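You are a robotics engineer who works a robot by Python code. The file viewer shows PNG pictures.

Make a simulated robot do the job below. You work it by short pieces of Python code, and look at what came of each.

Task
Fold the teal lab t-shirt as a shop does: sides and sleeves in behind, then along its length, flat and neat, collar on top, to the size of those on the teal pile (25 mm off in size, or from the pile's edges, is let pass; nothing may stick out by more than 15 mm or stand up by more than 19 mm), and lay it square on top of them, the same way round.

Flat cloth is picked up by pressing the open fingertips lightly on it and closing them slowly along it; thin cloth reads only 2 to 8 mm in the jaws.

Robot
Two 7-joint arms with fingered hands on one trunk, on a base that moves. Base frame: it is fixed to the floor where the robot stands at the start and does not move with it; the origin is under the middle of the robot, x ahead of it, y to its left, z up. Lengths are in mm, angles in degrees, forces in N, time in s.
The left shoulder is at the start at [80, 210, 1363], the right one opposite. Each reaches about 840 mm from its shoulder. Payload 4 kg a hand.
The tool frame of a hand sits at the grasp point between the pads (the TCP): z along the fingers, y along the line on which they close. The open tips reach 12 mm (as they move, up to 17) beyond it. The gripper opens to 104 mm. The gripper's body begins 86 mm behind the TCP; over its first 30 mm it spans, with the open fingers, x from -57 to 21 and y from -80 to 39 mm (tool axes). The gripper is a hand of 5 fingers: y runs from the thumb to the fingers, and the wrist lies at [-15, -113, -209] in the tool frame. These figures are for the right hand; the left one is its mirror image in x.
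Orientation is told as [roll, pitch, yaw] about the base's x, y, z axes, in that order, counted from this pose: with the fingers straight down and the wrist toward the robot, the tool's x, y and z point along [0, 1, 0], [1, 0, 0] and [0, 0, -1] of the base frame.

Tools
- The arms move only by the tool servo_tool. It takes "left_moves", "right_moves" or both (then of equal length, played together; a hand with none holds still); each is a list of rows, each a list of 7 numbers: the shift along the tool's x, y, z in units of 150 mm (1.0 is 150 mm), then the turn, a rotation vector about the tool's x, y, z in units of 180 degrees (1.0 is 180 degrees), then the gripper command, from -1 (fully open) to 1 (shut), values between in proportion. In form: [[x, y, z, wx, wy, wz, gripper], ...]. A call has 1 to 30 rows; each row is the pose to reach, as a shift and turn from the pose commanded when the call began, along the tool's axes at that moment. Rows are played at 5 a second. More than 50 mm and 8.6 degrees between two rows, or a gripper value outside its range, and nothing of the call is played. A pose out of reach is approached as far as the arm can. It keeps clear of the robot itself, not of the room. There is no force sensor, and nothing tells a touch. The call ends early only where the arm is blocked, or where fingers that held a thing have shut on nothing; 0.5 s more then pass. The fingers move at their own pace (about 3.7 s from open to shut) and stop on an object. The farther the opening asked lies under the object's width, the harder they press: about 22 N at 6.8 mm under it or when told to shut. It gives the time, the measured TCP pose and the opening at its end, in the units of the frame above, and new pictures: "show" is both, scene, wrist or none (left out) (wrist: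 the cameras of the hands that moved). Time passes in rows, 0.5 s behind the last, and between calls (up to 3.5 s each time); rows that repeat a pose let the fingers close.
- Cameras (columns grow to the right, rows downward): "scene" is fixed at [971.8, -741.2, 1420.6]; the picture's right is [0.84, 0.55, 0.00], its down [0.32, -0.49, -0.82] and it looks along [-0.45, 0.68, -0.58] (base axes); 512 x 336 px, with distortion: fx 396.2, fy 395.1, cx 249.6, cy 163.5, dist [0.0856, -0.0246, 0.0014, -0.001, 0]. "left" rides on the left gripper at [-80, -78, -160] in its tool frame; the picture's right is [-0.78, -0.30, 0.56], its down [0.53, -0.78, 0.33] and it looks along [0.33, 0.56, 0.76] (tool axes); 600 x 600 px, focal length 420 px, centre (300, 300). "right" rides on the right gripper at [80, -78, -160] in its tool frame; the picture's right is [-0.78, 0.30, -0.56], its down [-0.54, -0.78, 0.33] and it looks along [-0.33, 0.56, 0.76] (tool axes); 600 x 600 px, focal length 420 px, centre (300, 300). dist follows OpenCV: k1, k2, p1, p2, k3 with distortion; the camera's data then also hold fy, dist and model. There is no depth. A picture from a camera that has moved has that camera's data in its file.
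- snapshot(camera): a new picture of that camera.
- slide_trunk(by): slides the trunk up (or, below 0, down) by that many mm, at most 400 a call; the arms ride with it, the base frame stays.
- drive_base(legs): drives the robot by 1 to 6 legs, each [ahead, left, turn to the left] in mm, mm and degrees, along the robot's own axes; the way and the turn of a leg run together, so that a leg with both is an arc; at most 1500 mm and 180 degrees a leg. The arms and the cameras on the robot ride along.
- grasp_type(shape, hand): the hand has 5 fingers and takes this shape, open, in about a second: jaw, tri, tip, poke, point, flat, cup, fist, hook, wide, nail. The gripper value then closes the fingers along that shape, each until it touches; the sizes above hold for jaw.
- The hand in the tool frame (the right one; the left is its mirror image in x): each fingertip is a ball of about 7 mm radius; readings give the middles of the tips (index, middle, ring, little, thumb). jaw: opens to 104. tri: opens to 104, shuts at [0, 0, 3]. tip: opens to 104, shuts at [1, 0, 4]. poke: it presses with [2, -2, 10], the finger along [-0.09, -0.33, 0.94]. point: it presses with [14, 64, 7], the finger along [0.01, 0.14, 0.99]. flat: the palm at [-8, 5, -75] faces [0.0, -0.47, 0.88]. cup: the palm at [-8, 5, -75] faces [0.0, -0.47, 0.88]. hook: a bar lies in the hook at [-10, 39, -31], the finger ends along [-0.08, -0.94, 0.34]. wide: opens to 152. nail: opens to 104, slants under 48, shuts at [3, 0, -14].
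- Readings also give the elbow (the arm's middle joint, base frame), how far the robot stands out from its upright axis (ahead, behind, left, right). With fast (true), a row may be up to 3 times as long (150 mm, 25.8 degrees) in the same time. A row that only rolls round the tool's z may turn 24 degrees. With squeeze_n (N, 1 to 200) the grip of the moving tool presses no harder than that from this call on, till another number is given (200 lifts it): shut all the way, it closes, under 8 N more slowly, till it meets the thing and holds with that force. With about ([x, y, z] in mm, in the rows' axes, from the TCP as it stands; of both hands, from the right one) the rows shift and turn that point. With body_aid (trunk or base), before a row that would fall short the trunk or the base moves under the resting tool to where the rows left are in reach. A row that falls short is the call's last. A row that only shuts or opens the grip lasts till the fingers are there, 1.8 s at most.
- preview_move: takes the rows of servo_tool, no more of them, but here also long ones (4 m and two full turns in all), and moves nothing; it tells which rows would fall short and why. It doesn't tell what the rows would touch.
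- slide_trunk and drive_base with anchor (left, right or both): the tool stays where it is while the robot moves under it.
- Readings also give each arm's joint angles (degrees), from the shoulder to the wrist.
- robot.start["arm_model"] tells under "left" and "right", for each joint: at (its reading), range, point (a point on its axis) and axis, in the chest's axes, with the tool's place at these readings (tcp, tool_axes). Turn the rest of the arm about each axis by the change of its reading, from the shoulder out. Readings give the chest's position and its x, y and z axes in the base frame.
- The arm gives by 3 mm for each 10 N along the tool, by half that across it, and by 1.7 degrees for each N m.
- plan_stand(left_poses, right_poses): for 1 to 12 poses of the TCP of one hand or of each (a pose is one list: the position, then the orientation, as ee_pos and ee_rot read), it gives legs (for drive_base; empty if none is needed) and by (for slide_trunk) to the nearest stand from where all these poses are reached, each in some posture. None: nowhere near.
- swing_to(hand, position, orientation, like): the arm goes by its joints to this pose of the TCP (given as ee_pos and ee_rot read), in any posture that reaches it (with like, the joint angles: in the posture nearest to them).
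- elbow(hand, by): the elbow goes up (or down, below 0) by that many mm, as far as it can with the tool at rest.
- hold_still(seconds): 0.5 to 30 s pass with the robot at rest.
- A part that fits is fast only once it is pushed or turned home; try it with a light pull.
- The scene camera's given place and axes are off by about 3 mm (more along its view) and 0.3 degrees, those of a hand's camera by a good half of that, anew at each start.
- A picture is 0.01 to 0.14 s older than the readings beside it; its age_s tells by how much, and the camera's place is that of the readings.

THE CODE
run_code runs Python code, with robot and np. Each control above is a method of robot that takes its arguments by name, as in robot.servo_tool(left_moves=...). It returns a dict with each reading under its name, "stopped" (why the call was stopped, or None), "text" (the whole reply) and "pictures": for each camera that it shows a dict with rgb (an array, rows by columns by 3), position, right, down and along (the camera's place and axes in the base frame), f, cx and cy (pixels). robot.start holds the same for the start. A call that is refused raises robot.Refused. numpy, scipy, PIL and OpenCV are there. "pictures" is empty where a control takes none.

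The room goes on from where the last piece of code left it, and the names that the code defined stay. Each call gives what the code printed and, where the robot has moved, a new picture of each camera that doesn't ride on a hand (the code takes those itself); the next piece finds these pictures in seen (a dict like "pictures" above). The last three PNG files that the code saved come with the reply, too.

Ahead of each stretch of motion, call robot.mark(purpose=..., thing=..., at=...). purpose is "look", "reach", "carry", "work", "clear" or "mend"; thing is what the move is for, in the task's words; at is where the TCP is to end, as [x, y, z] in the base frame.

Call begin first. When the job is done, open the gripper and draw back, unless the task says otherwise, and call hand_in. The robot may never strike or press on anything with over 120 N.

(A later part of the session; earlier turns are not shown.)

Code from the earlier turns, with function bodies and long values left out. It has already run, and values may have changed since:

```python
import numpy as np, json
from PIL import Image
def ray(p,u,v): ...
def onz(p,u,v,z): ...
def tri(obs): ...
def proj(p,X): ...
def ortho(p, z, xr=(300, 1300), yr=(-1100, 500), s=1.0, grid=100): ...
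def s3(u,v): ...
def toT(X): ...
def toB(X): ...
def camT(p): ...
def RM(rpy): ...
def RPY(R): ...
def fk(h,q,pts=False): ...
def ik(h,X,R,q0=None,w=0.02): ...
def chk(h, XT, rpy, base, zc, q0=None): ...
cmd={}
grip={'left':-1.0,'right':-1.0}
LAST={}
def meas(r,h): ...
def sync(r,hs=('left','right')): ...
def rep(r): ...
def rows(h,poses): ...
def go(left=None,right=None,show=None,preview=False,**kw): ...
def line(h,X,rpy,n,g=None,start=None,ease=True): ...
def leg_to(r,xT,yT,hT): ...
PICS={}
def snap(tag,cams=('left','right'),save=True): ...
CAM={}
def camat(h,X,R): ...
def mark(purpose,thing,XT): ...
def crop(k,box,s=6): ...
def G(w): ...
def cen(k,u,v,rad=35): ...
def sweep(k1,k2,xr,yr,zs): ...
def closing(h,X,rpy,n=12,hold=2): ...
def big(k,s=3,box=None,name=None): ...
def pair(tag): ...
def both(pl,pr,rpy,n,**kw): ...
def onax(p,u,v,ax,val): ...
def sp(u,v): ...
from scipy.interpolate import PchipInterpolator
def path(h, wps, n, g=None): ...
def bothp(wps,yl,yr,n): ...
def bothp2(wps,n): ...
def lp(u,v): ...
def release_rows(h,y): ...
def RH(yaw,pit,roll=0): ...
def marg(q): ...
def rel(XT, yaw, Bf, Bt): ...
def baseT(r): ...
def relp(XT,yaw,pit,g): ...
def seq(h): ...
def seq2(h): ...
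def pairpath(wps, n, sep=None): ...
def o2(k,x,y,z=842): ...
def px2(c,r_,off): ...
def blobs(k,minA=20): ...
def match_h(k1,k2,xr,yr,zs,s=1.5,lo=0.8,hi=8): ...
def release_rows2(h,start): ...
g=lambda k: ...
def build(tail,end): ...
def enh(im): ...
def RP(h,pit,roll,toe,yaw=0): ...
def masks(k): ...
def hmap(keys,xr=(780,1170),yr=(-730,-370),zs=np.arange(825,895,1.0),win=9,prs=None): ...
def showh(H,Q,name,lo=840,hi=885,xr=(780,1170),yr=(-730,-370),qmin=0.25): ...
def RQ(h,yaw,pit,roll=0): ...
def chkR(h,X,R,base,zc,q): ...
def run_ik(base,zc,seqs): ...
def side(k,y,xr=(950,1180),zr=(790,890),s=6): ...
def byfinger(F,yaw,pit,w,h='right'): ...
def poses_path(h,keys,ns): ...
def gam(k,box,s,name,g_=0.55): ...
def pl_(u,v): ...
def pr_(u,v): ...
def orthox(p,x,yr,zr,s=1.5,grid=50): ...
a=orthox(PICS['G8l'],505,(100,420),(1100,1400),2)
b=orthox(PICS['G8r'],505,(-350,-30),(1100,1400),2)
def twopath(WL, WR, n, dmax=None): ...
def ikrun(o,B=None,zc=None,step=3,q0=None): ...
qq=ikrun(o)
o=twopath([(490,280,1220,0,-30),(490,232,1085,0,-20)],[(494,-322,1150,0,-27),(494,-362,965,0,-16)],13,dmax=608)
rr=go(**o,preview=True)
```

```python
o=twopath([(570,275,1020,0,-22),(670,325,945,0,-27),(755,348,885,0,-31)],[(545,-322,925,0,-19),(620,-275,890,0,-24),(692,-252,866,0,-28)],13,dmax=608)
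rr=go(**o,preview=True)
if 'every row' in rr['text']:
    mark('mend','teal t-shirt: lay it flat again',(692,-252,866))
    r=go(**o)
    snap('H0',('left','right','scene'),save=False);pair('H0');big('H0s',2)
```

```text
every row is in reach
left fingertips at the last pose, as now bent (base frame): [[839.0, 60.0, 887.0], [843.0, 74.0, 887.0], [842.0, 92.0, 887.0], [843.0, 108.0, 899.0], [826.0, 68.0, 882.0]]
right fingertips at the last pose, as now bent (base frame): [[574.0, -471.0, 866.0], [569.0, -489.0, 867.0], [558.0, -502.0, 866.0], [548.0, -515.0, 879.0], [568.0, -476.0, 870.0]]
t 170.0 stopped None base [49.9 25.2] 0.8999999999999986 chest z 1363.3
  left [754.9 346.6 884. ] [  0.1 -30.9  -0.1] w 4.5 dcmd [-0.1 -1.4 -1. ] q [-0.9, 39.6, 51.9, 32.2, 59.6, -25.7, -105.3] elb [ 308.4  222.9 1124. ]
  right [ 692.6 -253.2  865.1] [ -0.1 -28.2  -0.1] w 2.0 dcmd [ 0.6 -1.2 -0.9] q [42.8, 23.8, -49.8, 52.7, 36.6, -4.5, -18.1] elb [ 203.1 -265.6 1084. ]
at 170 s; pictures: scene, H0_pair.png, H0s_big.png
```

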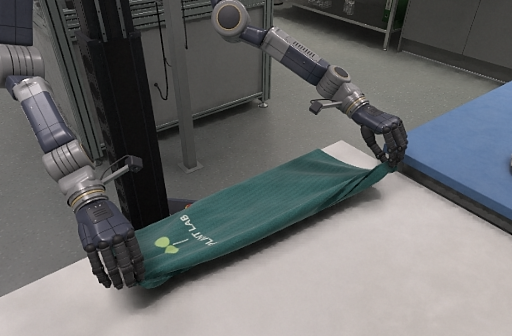

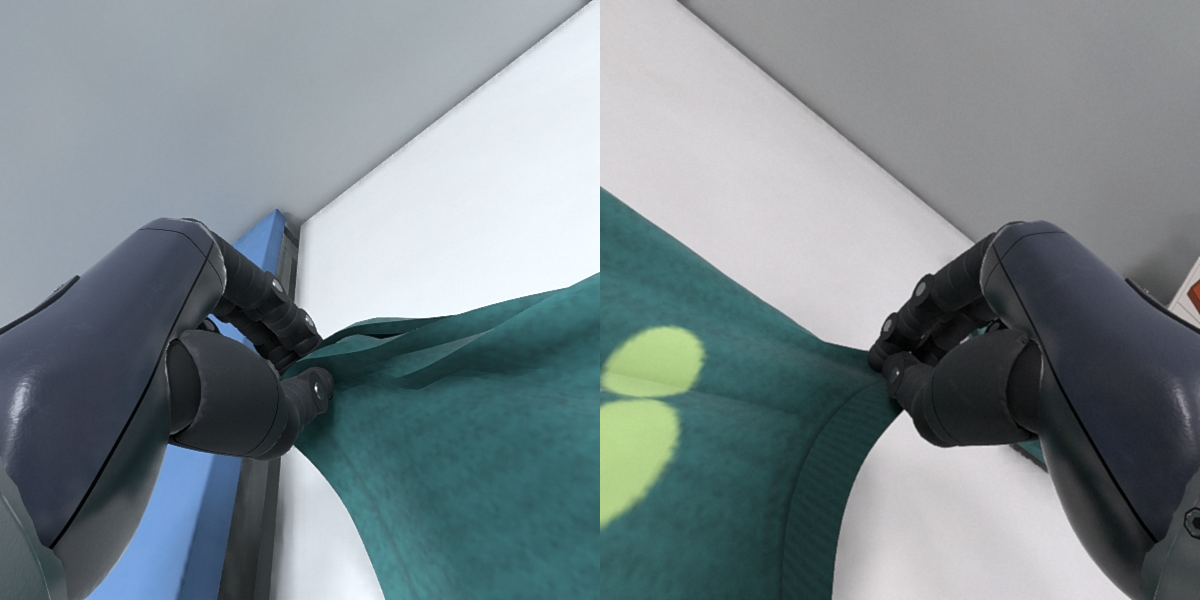

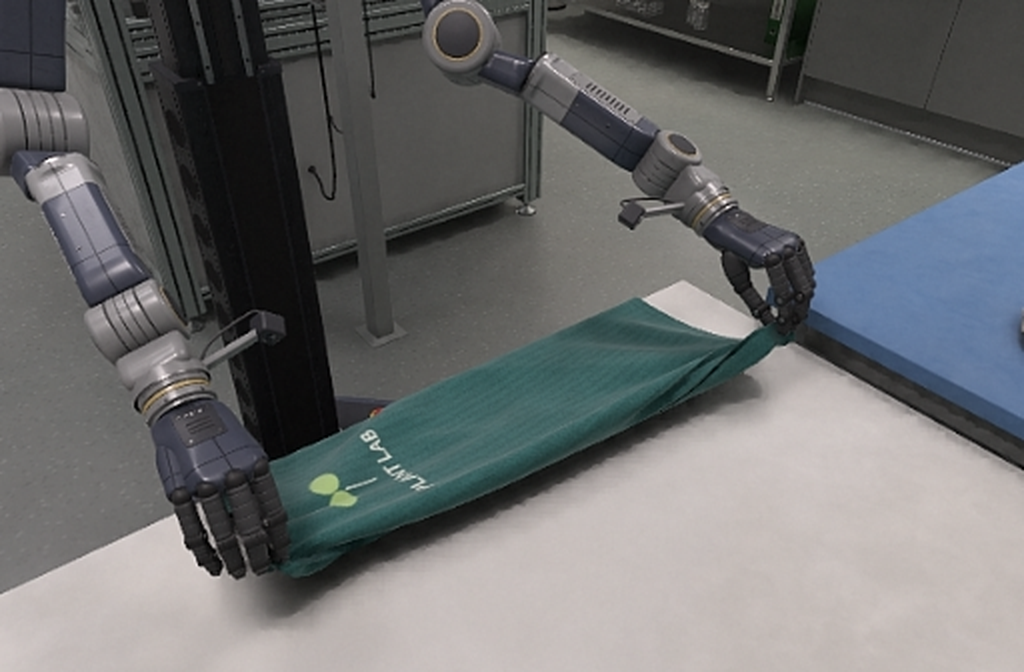

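```python
mark('mend','teal t-shirt: lay it flat again',(922,-253,866))
r=robot.drive_base(legs=[leg_to(LAST['r'],280,27,0.3)]);sync(r);rep(r)
snap('H1',('left','right','scene'),save=False);pair('H1');big('H1s',2)
Image.fromarray(ortho(PICS['H1s'],804,xr=(480,1100),yr=(-420,460),s=1.4,grid=50)).save('a.png')
```

```text
t 173.0 stopped None base [275.9  31.3] 0.3000000000000007 chest z 1363.3
  left [987.6 340.5 884.3] [  0.1 -30.9  -0.6] w 4.5 dcmd [0. 0. 0.] q [-0.8, 39.7, 51.9, 32.1, 59.7, -25.7, -105.3] elb [ 538.7  221.6 1125. ]
  right [ 918.7 -258.7  865.1] [ -0.1 -28.1  -0.7] w 2.0 dcmd [0. 0. 0.] q [42.6, 23.8, -49.5, 52.7, 36.5, -4.8, -18.0] elb [ 428.6 -265.4 1084. ]
at 173 s; pictures: scene, H1_pair.png, H1s_big.png, a.png
```

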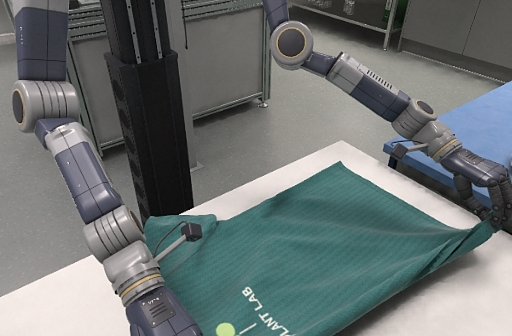

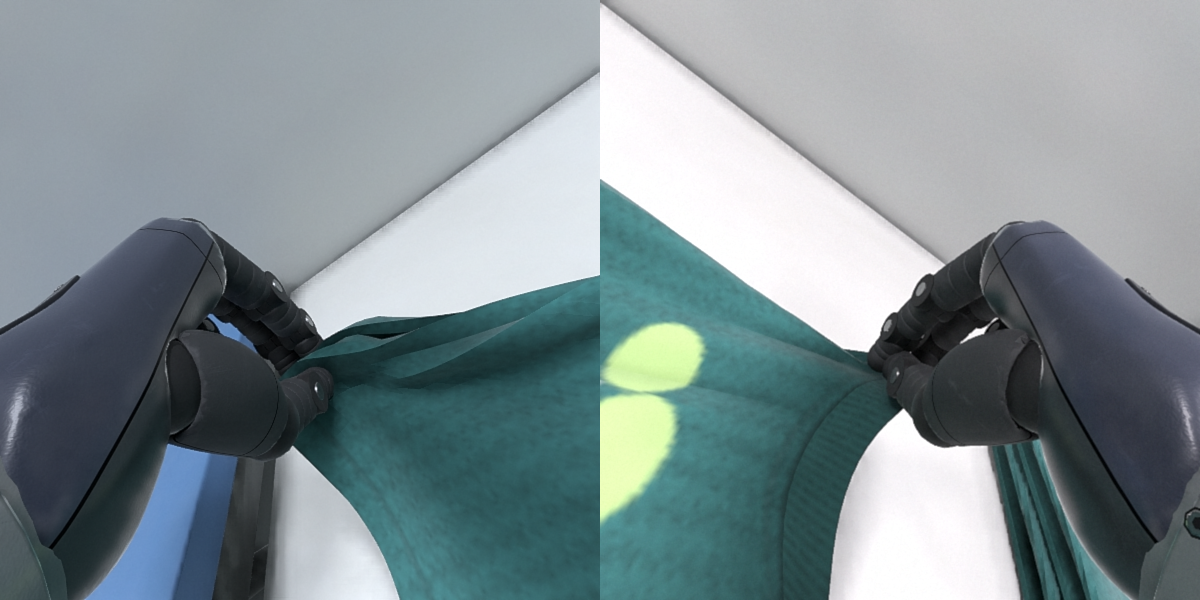

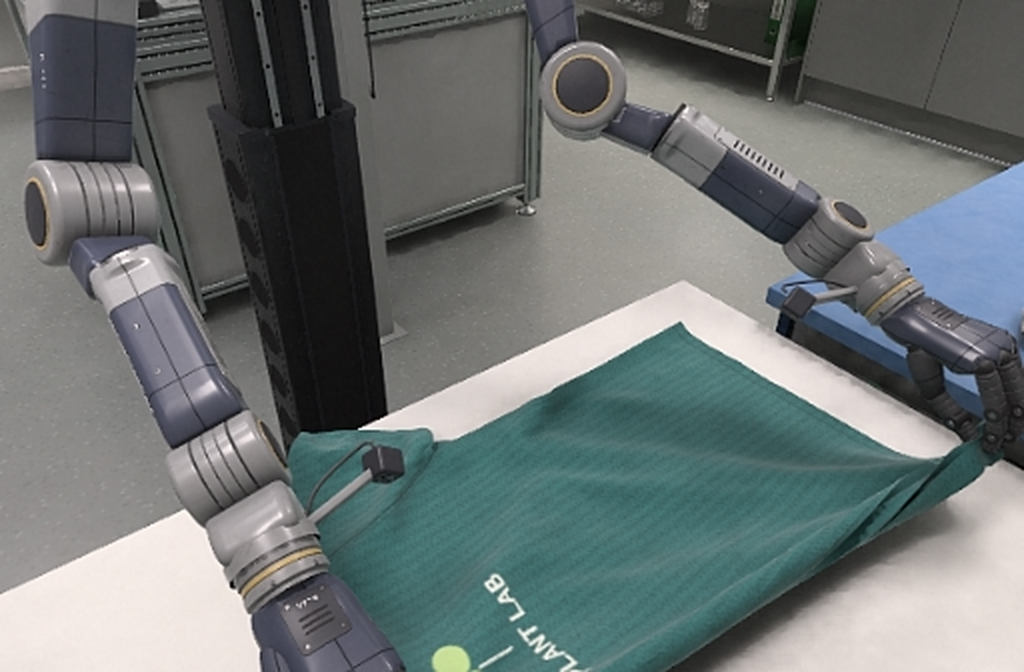

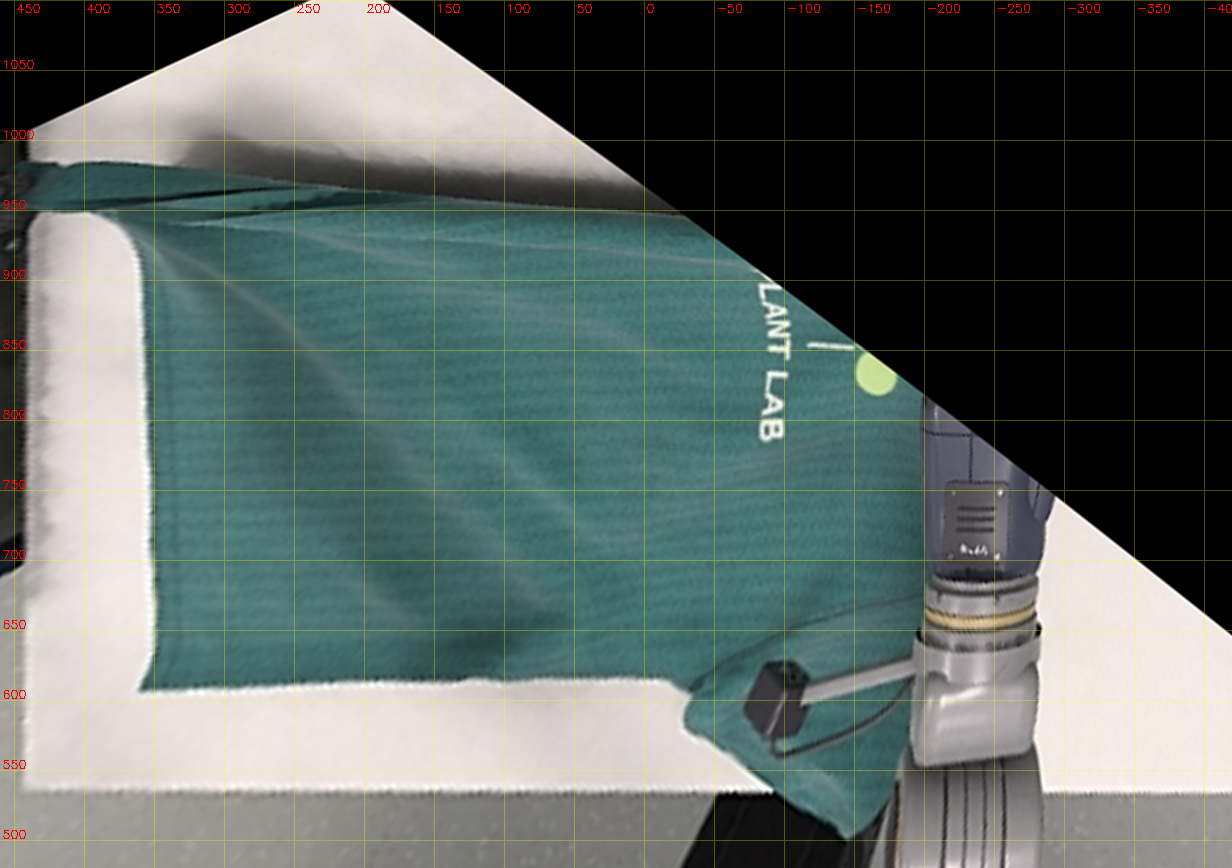

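```python
kl=[((992,341,840),RM(RH(0,-31)),1.0),((992,341,843),RM(RH(0,-31)),G(24)),((990,341,852),RM(RH(0,-30)),G(42))]
kr=[((932,-258,836),RM(RH(0,-28)),1.0),((932,-258,839),RM(RH(0,-28)),G(24)),((930,-258,848),RM(RH(0,-27)),G(42))]
o={}
for h,k,w1,w2 in (('left',kl,(930,335,925),(715,325,950)),('right',kr,(880,-258,920),(715,-262,950))):
    p=poses_path(h,k,[4,5,3])
    sv=(cmd[h],grip[h]);cmd[h]=(p[-1][0],p[-1][1]);grip[h]=p[-1][2]
    p+=path(h,[(w1,RH(0,-21)),(w2,RH(0,-4))],10,G(50));cmd[h],grip[h]=sv;o[h]=p
rr=go(**o,preview=True)
if 'every row' in rr['text']:
    mark('mend','teal t-shirt: set it down and let go',(715,-262,950))
    r=go(**o)
    snap('H2',('left','right','scene'),save=False);pair('H2');big('H2s',2)
```

```text
every row is in reach
left fingertips at the last pose, as now bent (base frame): [[793.0, 54.0, 946.0], [798.0, 68.0, 947.0], [797.0, 86.0, 950.0], [802.0, 100.0, 962.0], [780.0, 62.0, 949.0]]
right fingertips at the last pose, as now bent (base frame): [[591.0, -486.0, 947.0], [587.0, -505.0, 947.0], [575.0, -518.0, 950.0], [571.0, -532.0, 963.0], [588.0, -493.0, 953.0]]
t 178.8 stopped None base [275.9  31.4] 0.3000000000000007 chest z 1363.5
  left [714.4 325.  950. ] [ 0.  -4.2  0.1] w 49.0 dcmd [-0.6  0.  -0. ] q [-35.3, -6.7, 54.4, 106.3, 18.6, -63.2, -19.6] elb [ 309.1  253.  1067. ]
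  right [ 714.7 -261.7  950.5] [ 0.2 -4.  -0.1] w 49.3 dcmd [-0.3  0.3  0.5] q [57.4, -4.7, -32.2, 106.7, 15.7, -65.8, -27.5] elb [ 326.5 -151.5 1066. ]
at 179 s; pictures: scene, H2_pair.png, H2s_big.png
```

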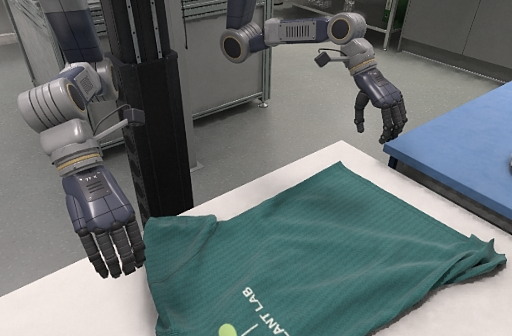

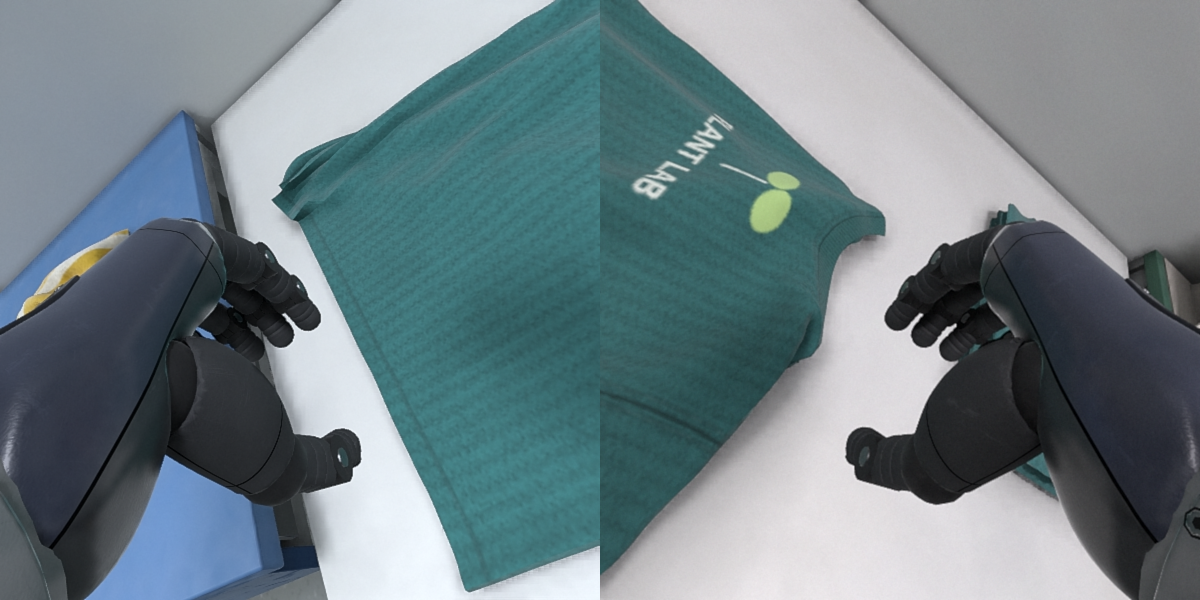

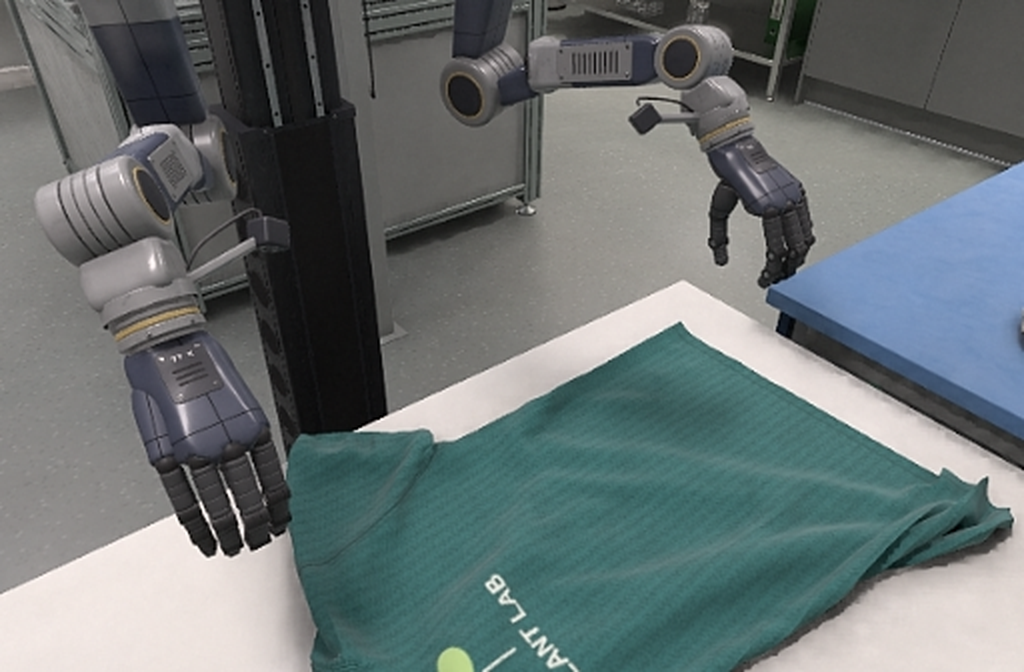

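```python
def g6(im): return (255*(im/255.)**0.6).astype(np.uint8)
a=ortho(PICS['H2r'],808,xr=(480,1000),yr=(-380,0),s=2,grid=50);b=ortho(PICS['H2s'],808,xr=(480,1000),yr=(-380,0),s=2,grid=50)
Image.fromarray(g6(np.hstack([a,b]))).save('a.png')
gam('H2r',(0,150,330,600),2.6,'b.png')
for k in ('0s','fs','gs','cl','dl'):
    if k in PICS: print(k,PICS[k]['position'].round())
Image.fromarray(g6(ortho(PICS['0s'],804,xr=(500,1300),yr=(-400,440),s=1.3,grid=50))).save('c.png')
```

```text
0s [1167. -364. 1421.]
fs [1167. -364. 1421.]
gs [1167. -364. 1421.]
cl [685. 249. 992.]
dl [687. 247. 973.]
at 179 s; pictures: a.png, b.png, c.png
```

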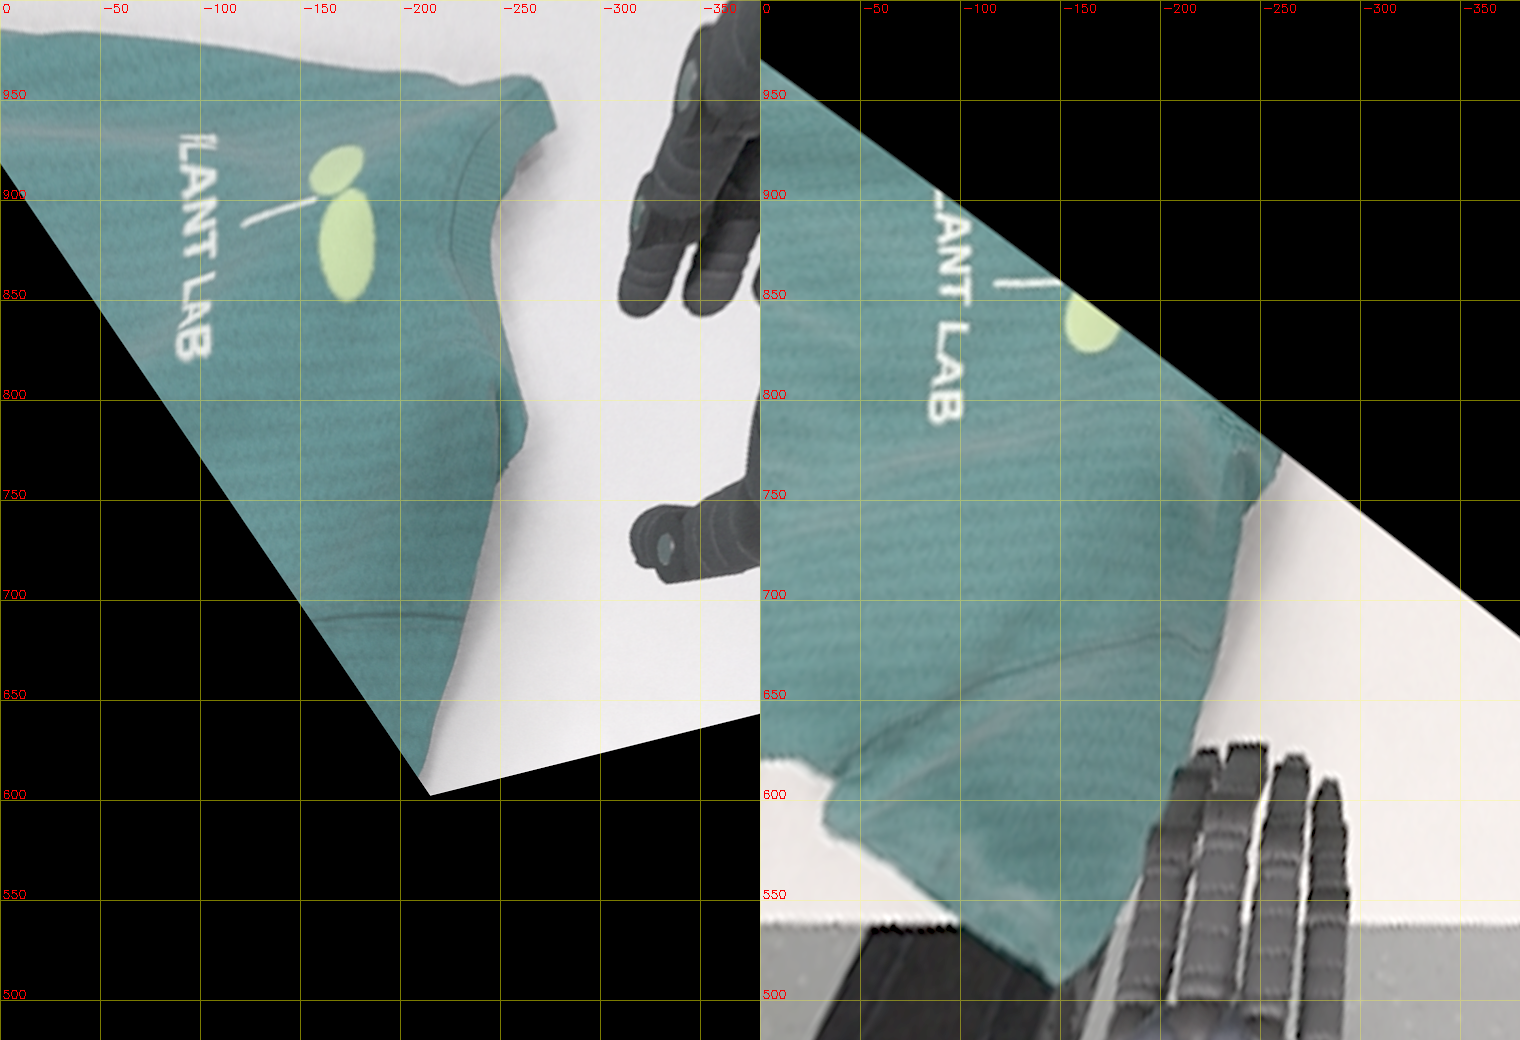

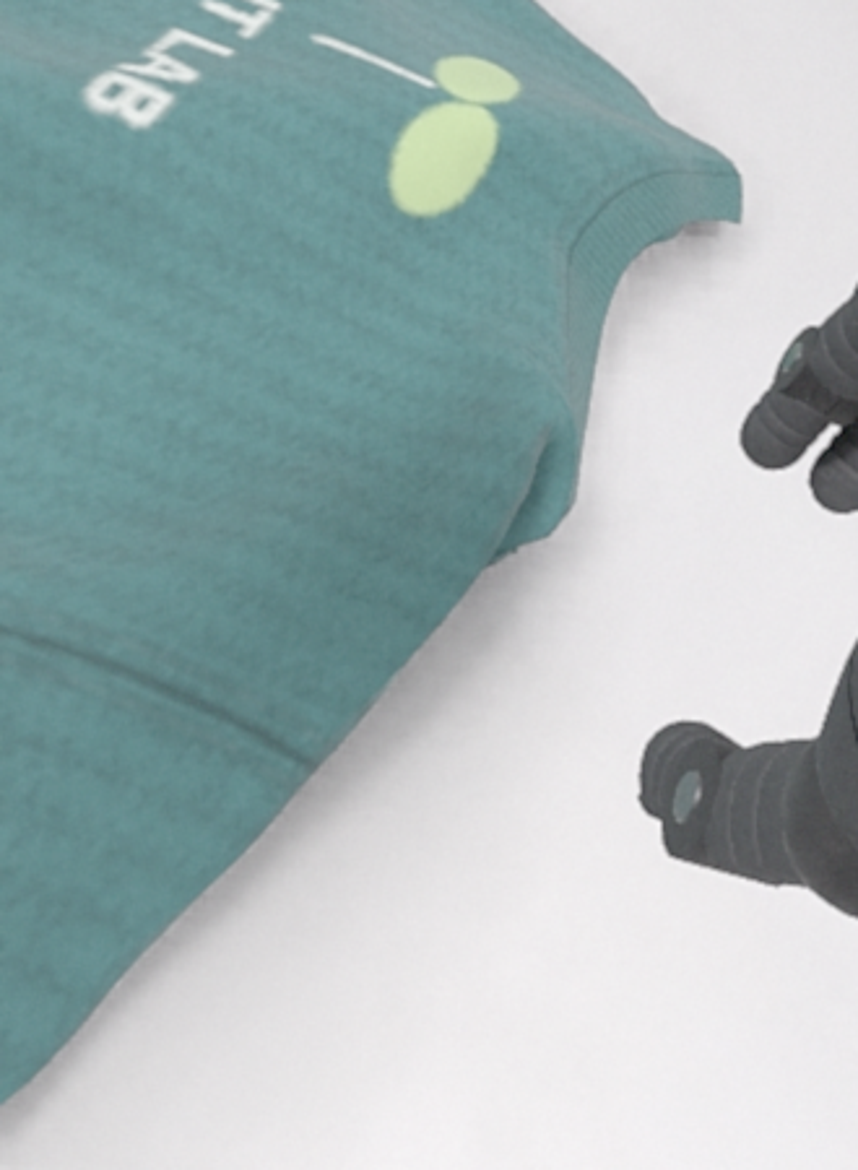

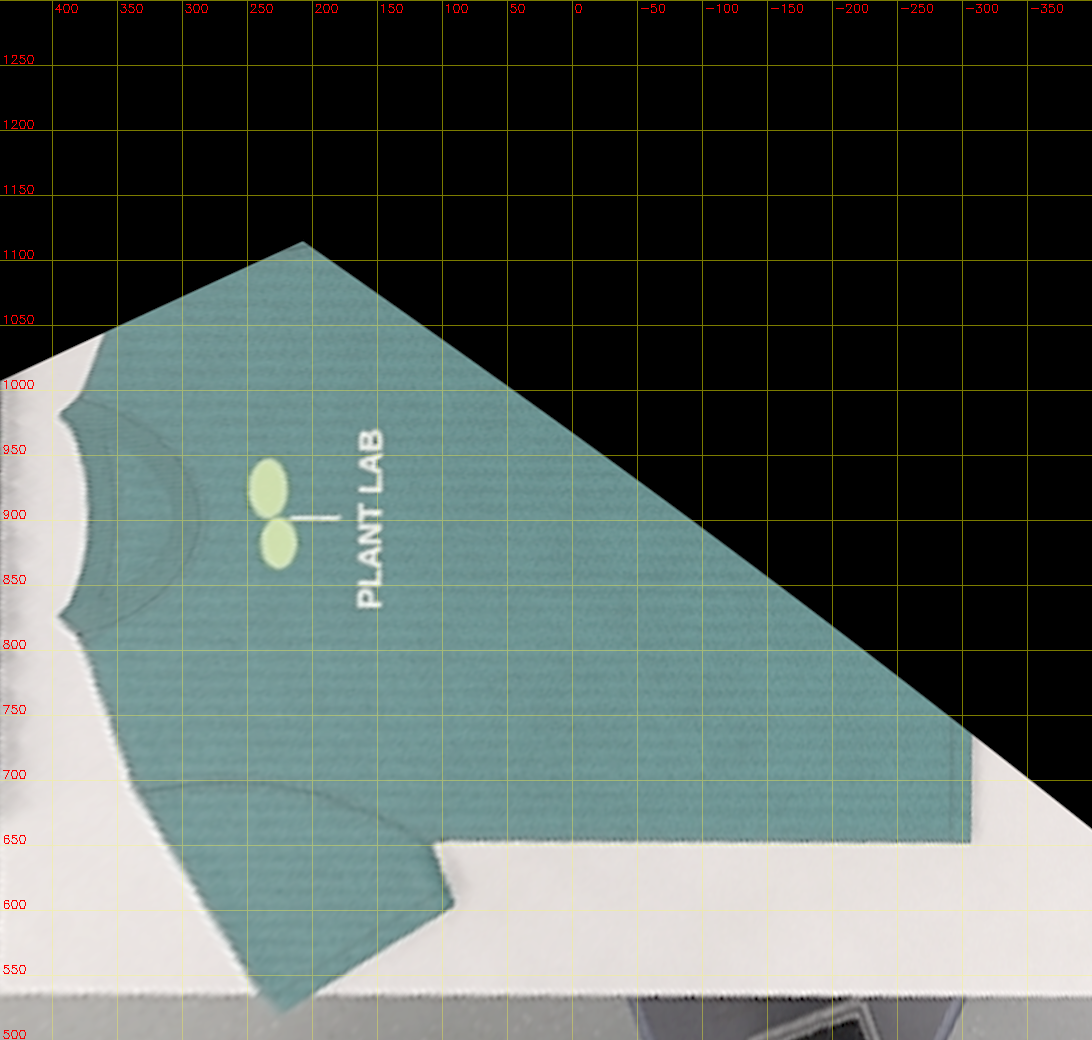

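```python
def tcp_of(k):
    h='left' if k.endswith('l') else 'right';p=PICS[k];c=CAM[h]
    R=np.stack([p['right'],p['down'],p['along']],1)@np.linalg.inv(np.stack([c['right'],c['down'],c['along']],1))
    return p['position']-R@c['position'],R
for k in ['cl','cr','dl','dr','el','er','fl','fr','gl','gr','hl','hr','il','ir','jl','jr','kl','kr','ll','lr','ml','mr','nl','nr','ol','or','pl','pr','ql','qr','rl','rr','sl','sr','tl','tr','ul','ur','vl','vr']:
    X,R=tcp_of(k);print(k,X.round(1),np.round(RPY(R)),end=' | ' if k.endswith('l') else '\n')
a=ortho(PICS['H2l'],804,xr=(560,900),yr=(150,420),s=2.5,grid=20);b=ortho(PICS['br'],804,xr=(600,940),yr=(-380,-110),s=2.5,grid=20)
Image.fromarray(g6(np.hstack([a,b]))).save('a.png')
a=ortho(PICS['cl'],804,xr=(640,960),yr=(150,420),s=2.5,grid=20);b=ortho(PICS['cr'],804,xr=(640,960),yr=(-380,-110),s=2.5,grid=20)
Image.fromarray(g6(np.hstack([a,b]))).save('b.png')
```

```text
cl [762.7 329.7 832.6] [-0.  0. -0.] | cr [ 762.7 -280.2  833.2] [-0.  0. -0.]
dl [765.3 327.3 814.2] [-0. -0. -0.] | dr [ 765.  -281.3  813.7] [-0.  0. -0.]
el [765.  327.6 813.4] [ 0. -2.  0.] | er [ 764.8 -281.6  813. ] [ 0. -2. -0.]
fl [760.5 328.7 950.1] [ 0. -8. -0.] | fr [ 760.7 -282.2  951.1] [-0. -8.  0.]
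gl [ 743.3  336.1 1110.2] [ -0. -18.   0.] | gr [ 743.8 -289.7 1110.6] [  0. -18.   0.]
hl [ 673.1  337.6 1325.8] [  0. -35.   0.] | hr [ 673.8 -290.8 1325.4] [  0. -35.   0.]
il [ 907.5  336.7 1128.8] [ -0. -12.   0.] | ir [ 907.4 -291.2 1128.8] [  0. -12.  -0.]
jl [710.4 333.1 852.2] [  0. -36.   0.] | jr [ 711.  -287.3  853. ] [ -0. -36.   0.]
kl [678.6 330.7 818.6] [  0. -40.   0.] | kr [ 678.9 -284.7  818.6] [ -0. -40.   0.]
ll [638.3 330.4 840.9] [  0. -40.   0.] | lr [ 654.5 -285.5  833.8] [ -0. -40.   0.]
ml [649.3 -46.7 960.4] [ 0. -0. 33.] | mr [ 798.6 -233.7  960.8] [-0.  0. 44.]
nl [687.4  -3.4 960.6] [ 0. -0. 84.] | nr [927.6  -4.7 960.2] [ 0.  0. 95.]
ol [705.   23.7 816.6] [ 0. -2. 85.] | or [920.2  24.5 815.4] [-0. -1. 95.]
pl [705.6  24.5 815.2] [ 0. -2. 85.] | pr [920.4  24.9 814.5] [-0. -1. 95.]
ql [ 702.    16.3 1195.5] [  0. -30.  85.] | qr [ 921.7   18.8 1195. ] [  0. -30.  95.]
rl [ 831.3 -553.  1195.6] [  0. -30.  34.] | rr [ 972.6 -719.3 1195. ] [  0. -30.  45.]
sl [1196.9 -439.7 1165.2] [ -0. -23.  -5.] | sr [1197.1 -658.3 1164.8] [ -0. -23.   5.]
tl [1029.9 -441.4 1015.8] [ -0. -14.  -5.] | tr [1030.6 -656.4 1016.8] [  0. -14.   5.]
ul [ 846.2 -441.3  862.6] [ -0. -32.  -5.] | ur [ 846.6 -656.2  862.4] [  0. -32.   5.]
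vl [ 826.7 -441.1  853.1] [ -0. -35.  -5.] | vr [ 827.2 -655.3  853.8] [ -0. -35.   5.]
at 179 s; pictures: a.png, b.png
```

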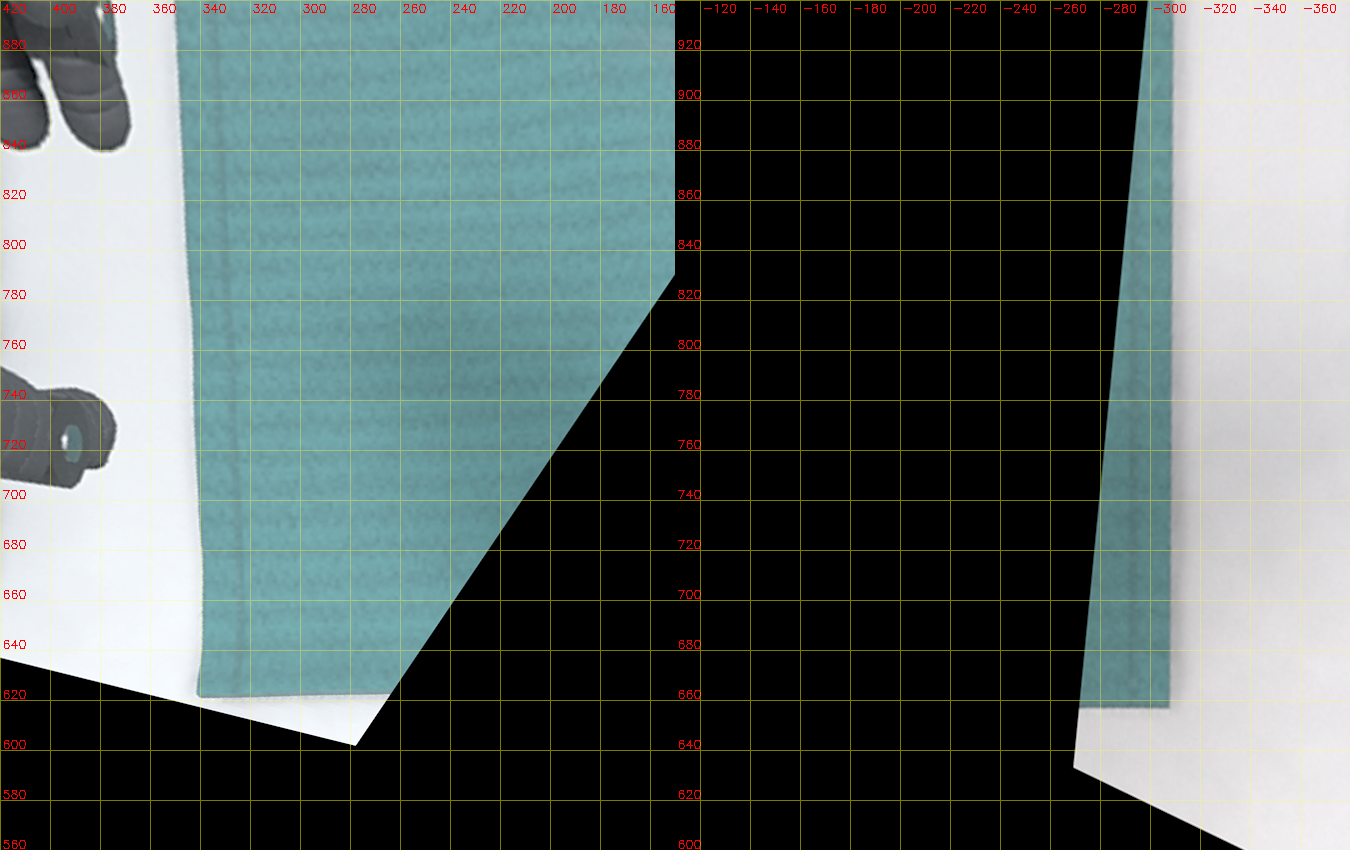

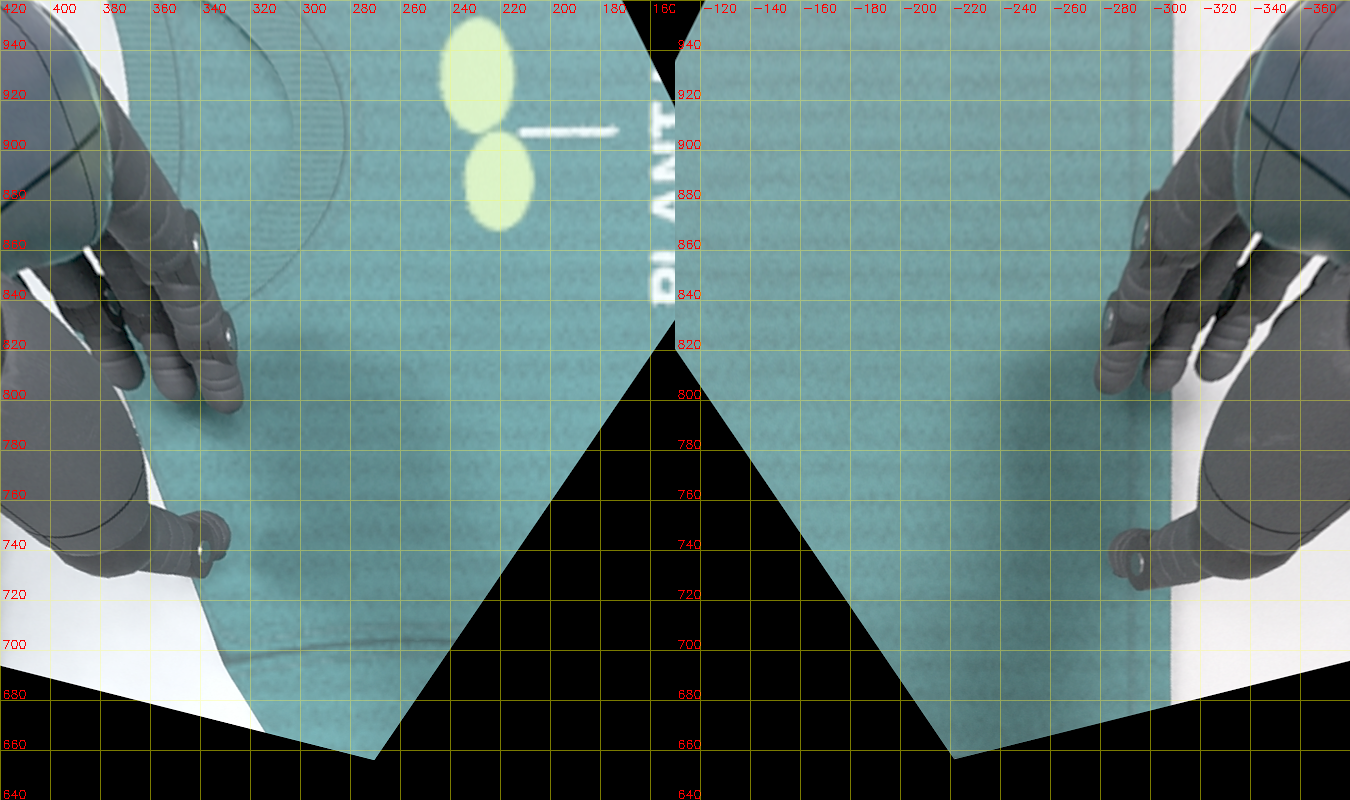

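```python
gam('H2l',(430,540,530,600),8,'a.png');gam('H2s',(315,145,375,185),14,'b.png')
print(tri([(PICS['H2l'],467.5,591),(PICS['H2s'],340.7,160.8)]))
print(tri([(PICS['H2l'],273,200),(PICS['H2s'],492.5,238.5)]))
for z in (804,808,812,816): print(z,onz(PICS['H2l'],467.5,591,z).round(1),onz(PICS['H2s'],340.7,160.8,z).round(1))
```

```text
(array([624. , 337.5, 821.3]), [3.3, 3.3])
(array([997.3, 363.9, 830.8]), [1.1, 1.1])
804 [621.6 340.5 804. ] [610.  361.1 804. ]
808 [621.6 339.2 808. ] [613.6 356.4 808. ]
812 [621.7 337.9 812. ] [617.2 351.6 812. ]
816 [621.7 336.6 816. ] [620.8 346.9 816. ]
at 179 s; pictures: a.png, b.png
```

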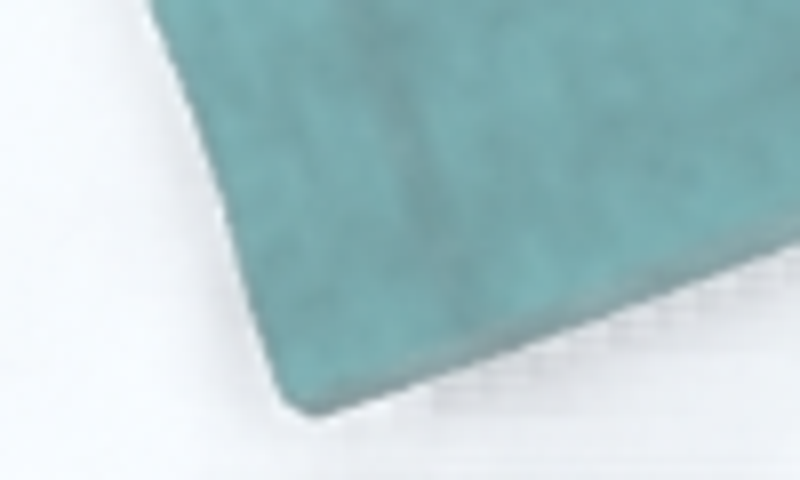

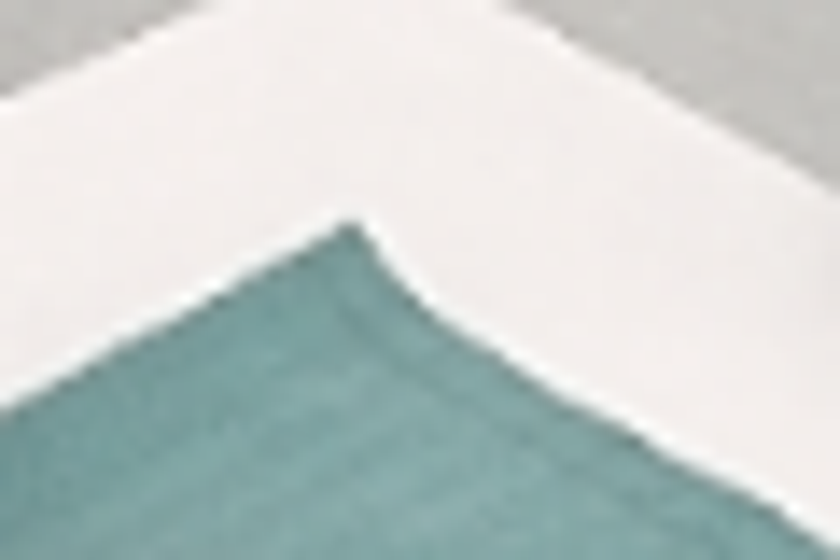

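```python
mark('reach','teal t-shirt: near fold line at the hem',(725,315,811))
pl=path('left',[((724,316,860),RH(0,-2)),((725,315,811),RH(0,-1.5))],8,G(50))
r=go(left=pl)
snap('H3',('left',),save=True)
```

```text
t 180.9 stopped None base [275.9  31.4] 0.3000000000000007 chest z 1363.6
  left [724.8 314.8 814.5] [-0.1 -1.8  0. ] w 49.6 dcmd [-0.2 -0.2  3.5] q [-35.2, -4.4, 51.0, 80.2, 19.5, -41.0, -25.2] elb [ 318.8  246.9 1066. ]
  right [ 714.  -262.4  950.1] [ 0.2 -3.9 -0.1] w 49.3 dcmd [-1.  -0.4  0.1] q [57.4, -4.8, -32.1, 106.8, 15.7, -65.8, -27.6] elb [ 326.5 -151.5 1066. ]
at 181 s; pictures: scene, H3l.png
```

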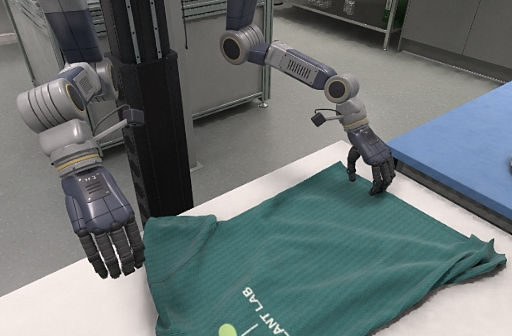

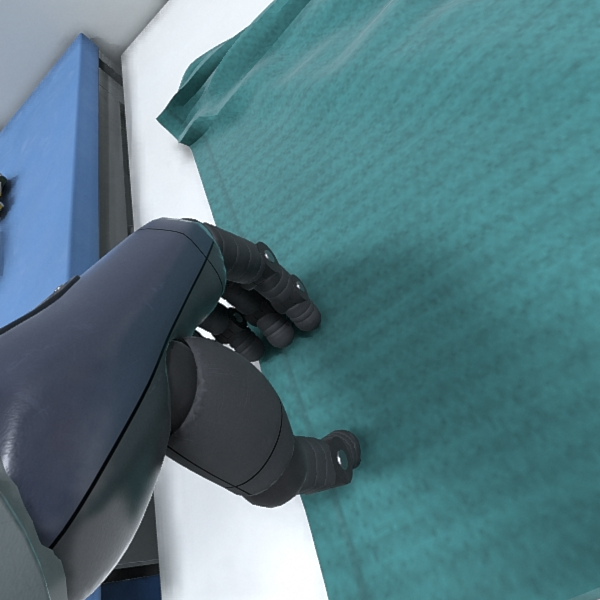

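```python
r=go(left=closing('left',(725,315,810.5),RH(0,-1.5),n=12,hold=2))
snap('H4',('left',),save=True)
print(r['left_fingertips'])
```

```text
t 185.8 stopped None base [275.9  31.4] 0.3000000000000007 chest z 1363.5
  left [725.5 315.4 812.7] [-0.1 -2.   0.1] w 10.2 dcmd [0.5 0.4 2.2] q [-35.2, -4.4, 50.9, 79.9, 19.7, -40.5, -25.4] elb [ 318.8  246.9 1065. ]
  right [ 714.5 -262.1  950.2] [ 0.2 -3.9 -0.1] w 49.3 dcmd [-0.5 -0.1  0.2] q [57.4, -4.7, -32.1, 106.8, 15.7, -65.9, -27.5] elb [ 326.5 -151.5 1066. ]
[[-7.7, 12.3, 2.9], [10.4, 10.9, 1.5], [28.1, 7.3, 0.1], [42.5, 10.6, -11.7], [-2.3, -2.6, -0.4]]
at 186 s; pictures: scene, H4l.png
```

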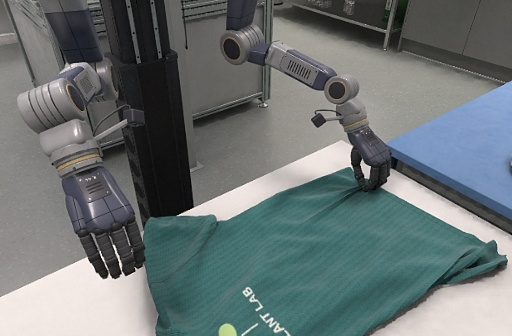

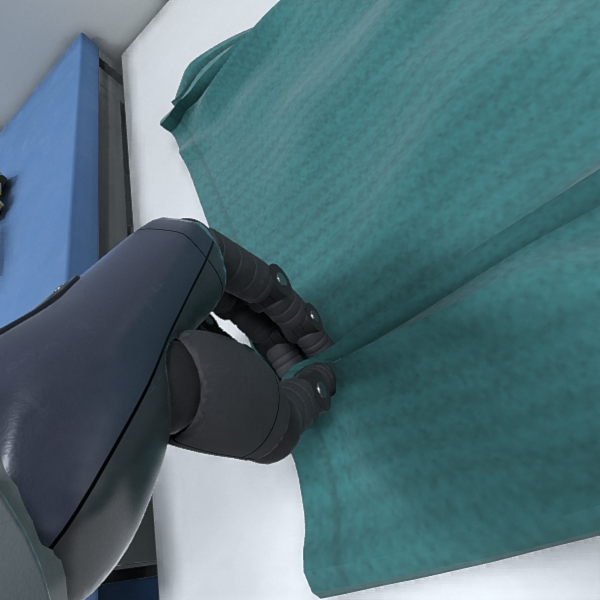

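```python
mark('mend','teal t-shirt: draw it to roll the tucked shoulder out',(728,388,985))
pl=path('left',[((726,335,865),RH(0,-5)),((728,388,985),RH(0,-12))],12)
r=go(left=pl)
snap('H5',('left','right','scene'),save=False);pair('H5');big('H5s',2)
a=ortho(PICS['H5r'],808,xr=(480,1000),yr=(-330,50),s=2,grid=50);b=ortho(PICS['H5s'],808,xr=(480,1000),yr=(-330,50),s=2,grid=50)
Image.fromarray(g6(np.hstack([a,b]))).save('a.png')
```

```text
t 188.7 stopped None base [275.9  31.4] 0.3000000000000007 chest z 1363.0
  left [727.6 388.5 985.5] [  0.  -11.9  -0.1] w 5.0 dcmd [-0.4  0.5  0.5] q [-27.8, 4.1, 67.8, 105.0, 28.3, -69.1, -42.7] elb [ 360.7  216.4 1063. ]
  right [ 714.8 -262.   950.2] [ 0.2 -3.9 -0.1] w 49.3 dcmd [-0.2 -0.   0.2] q [57.4, -4.8, -32.1, 106.9, 15.7, -66.0, -27.5] elb [ 326.5 -151.5 1066. ]
at 189 s; pictures: scene, H5_pair.png, H5s_big.png, a.png
```

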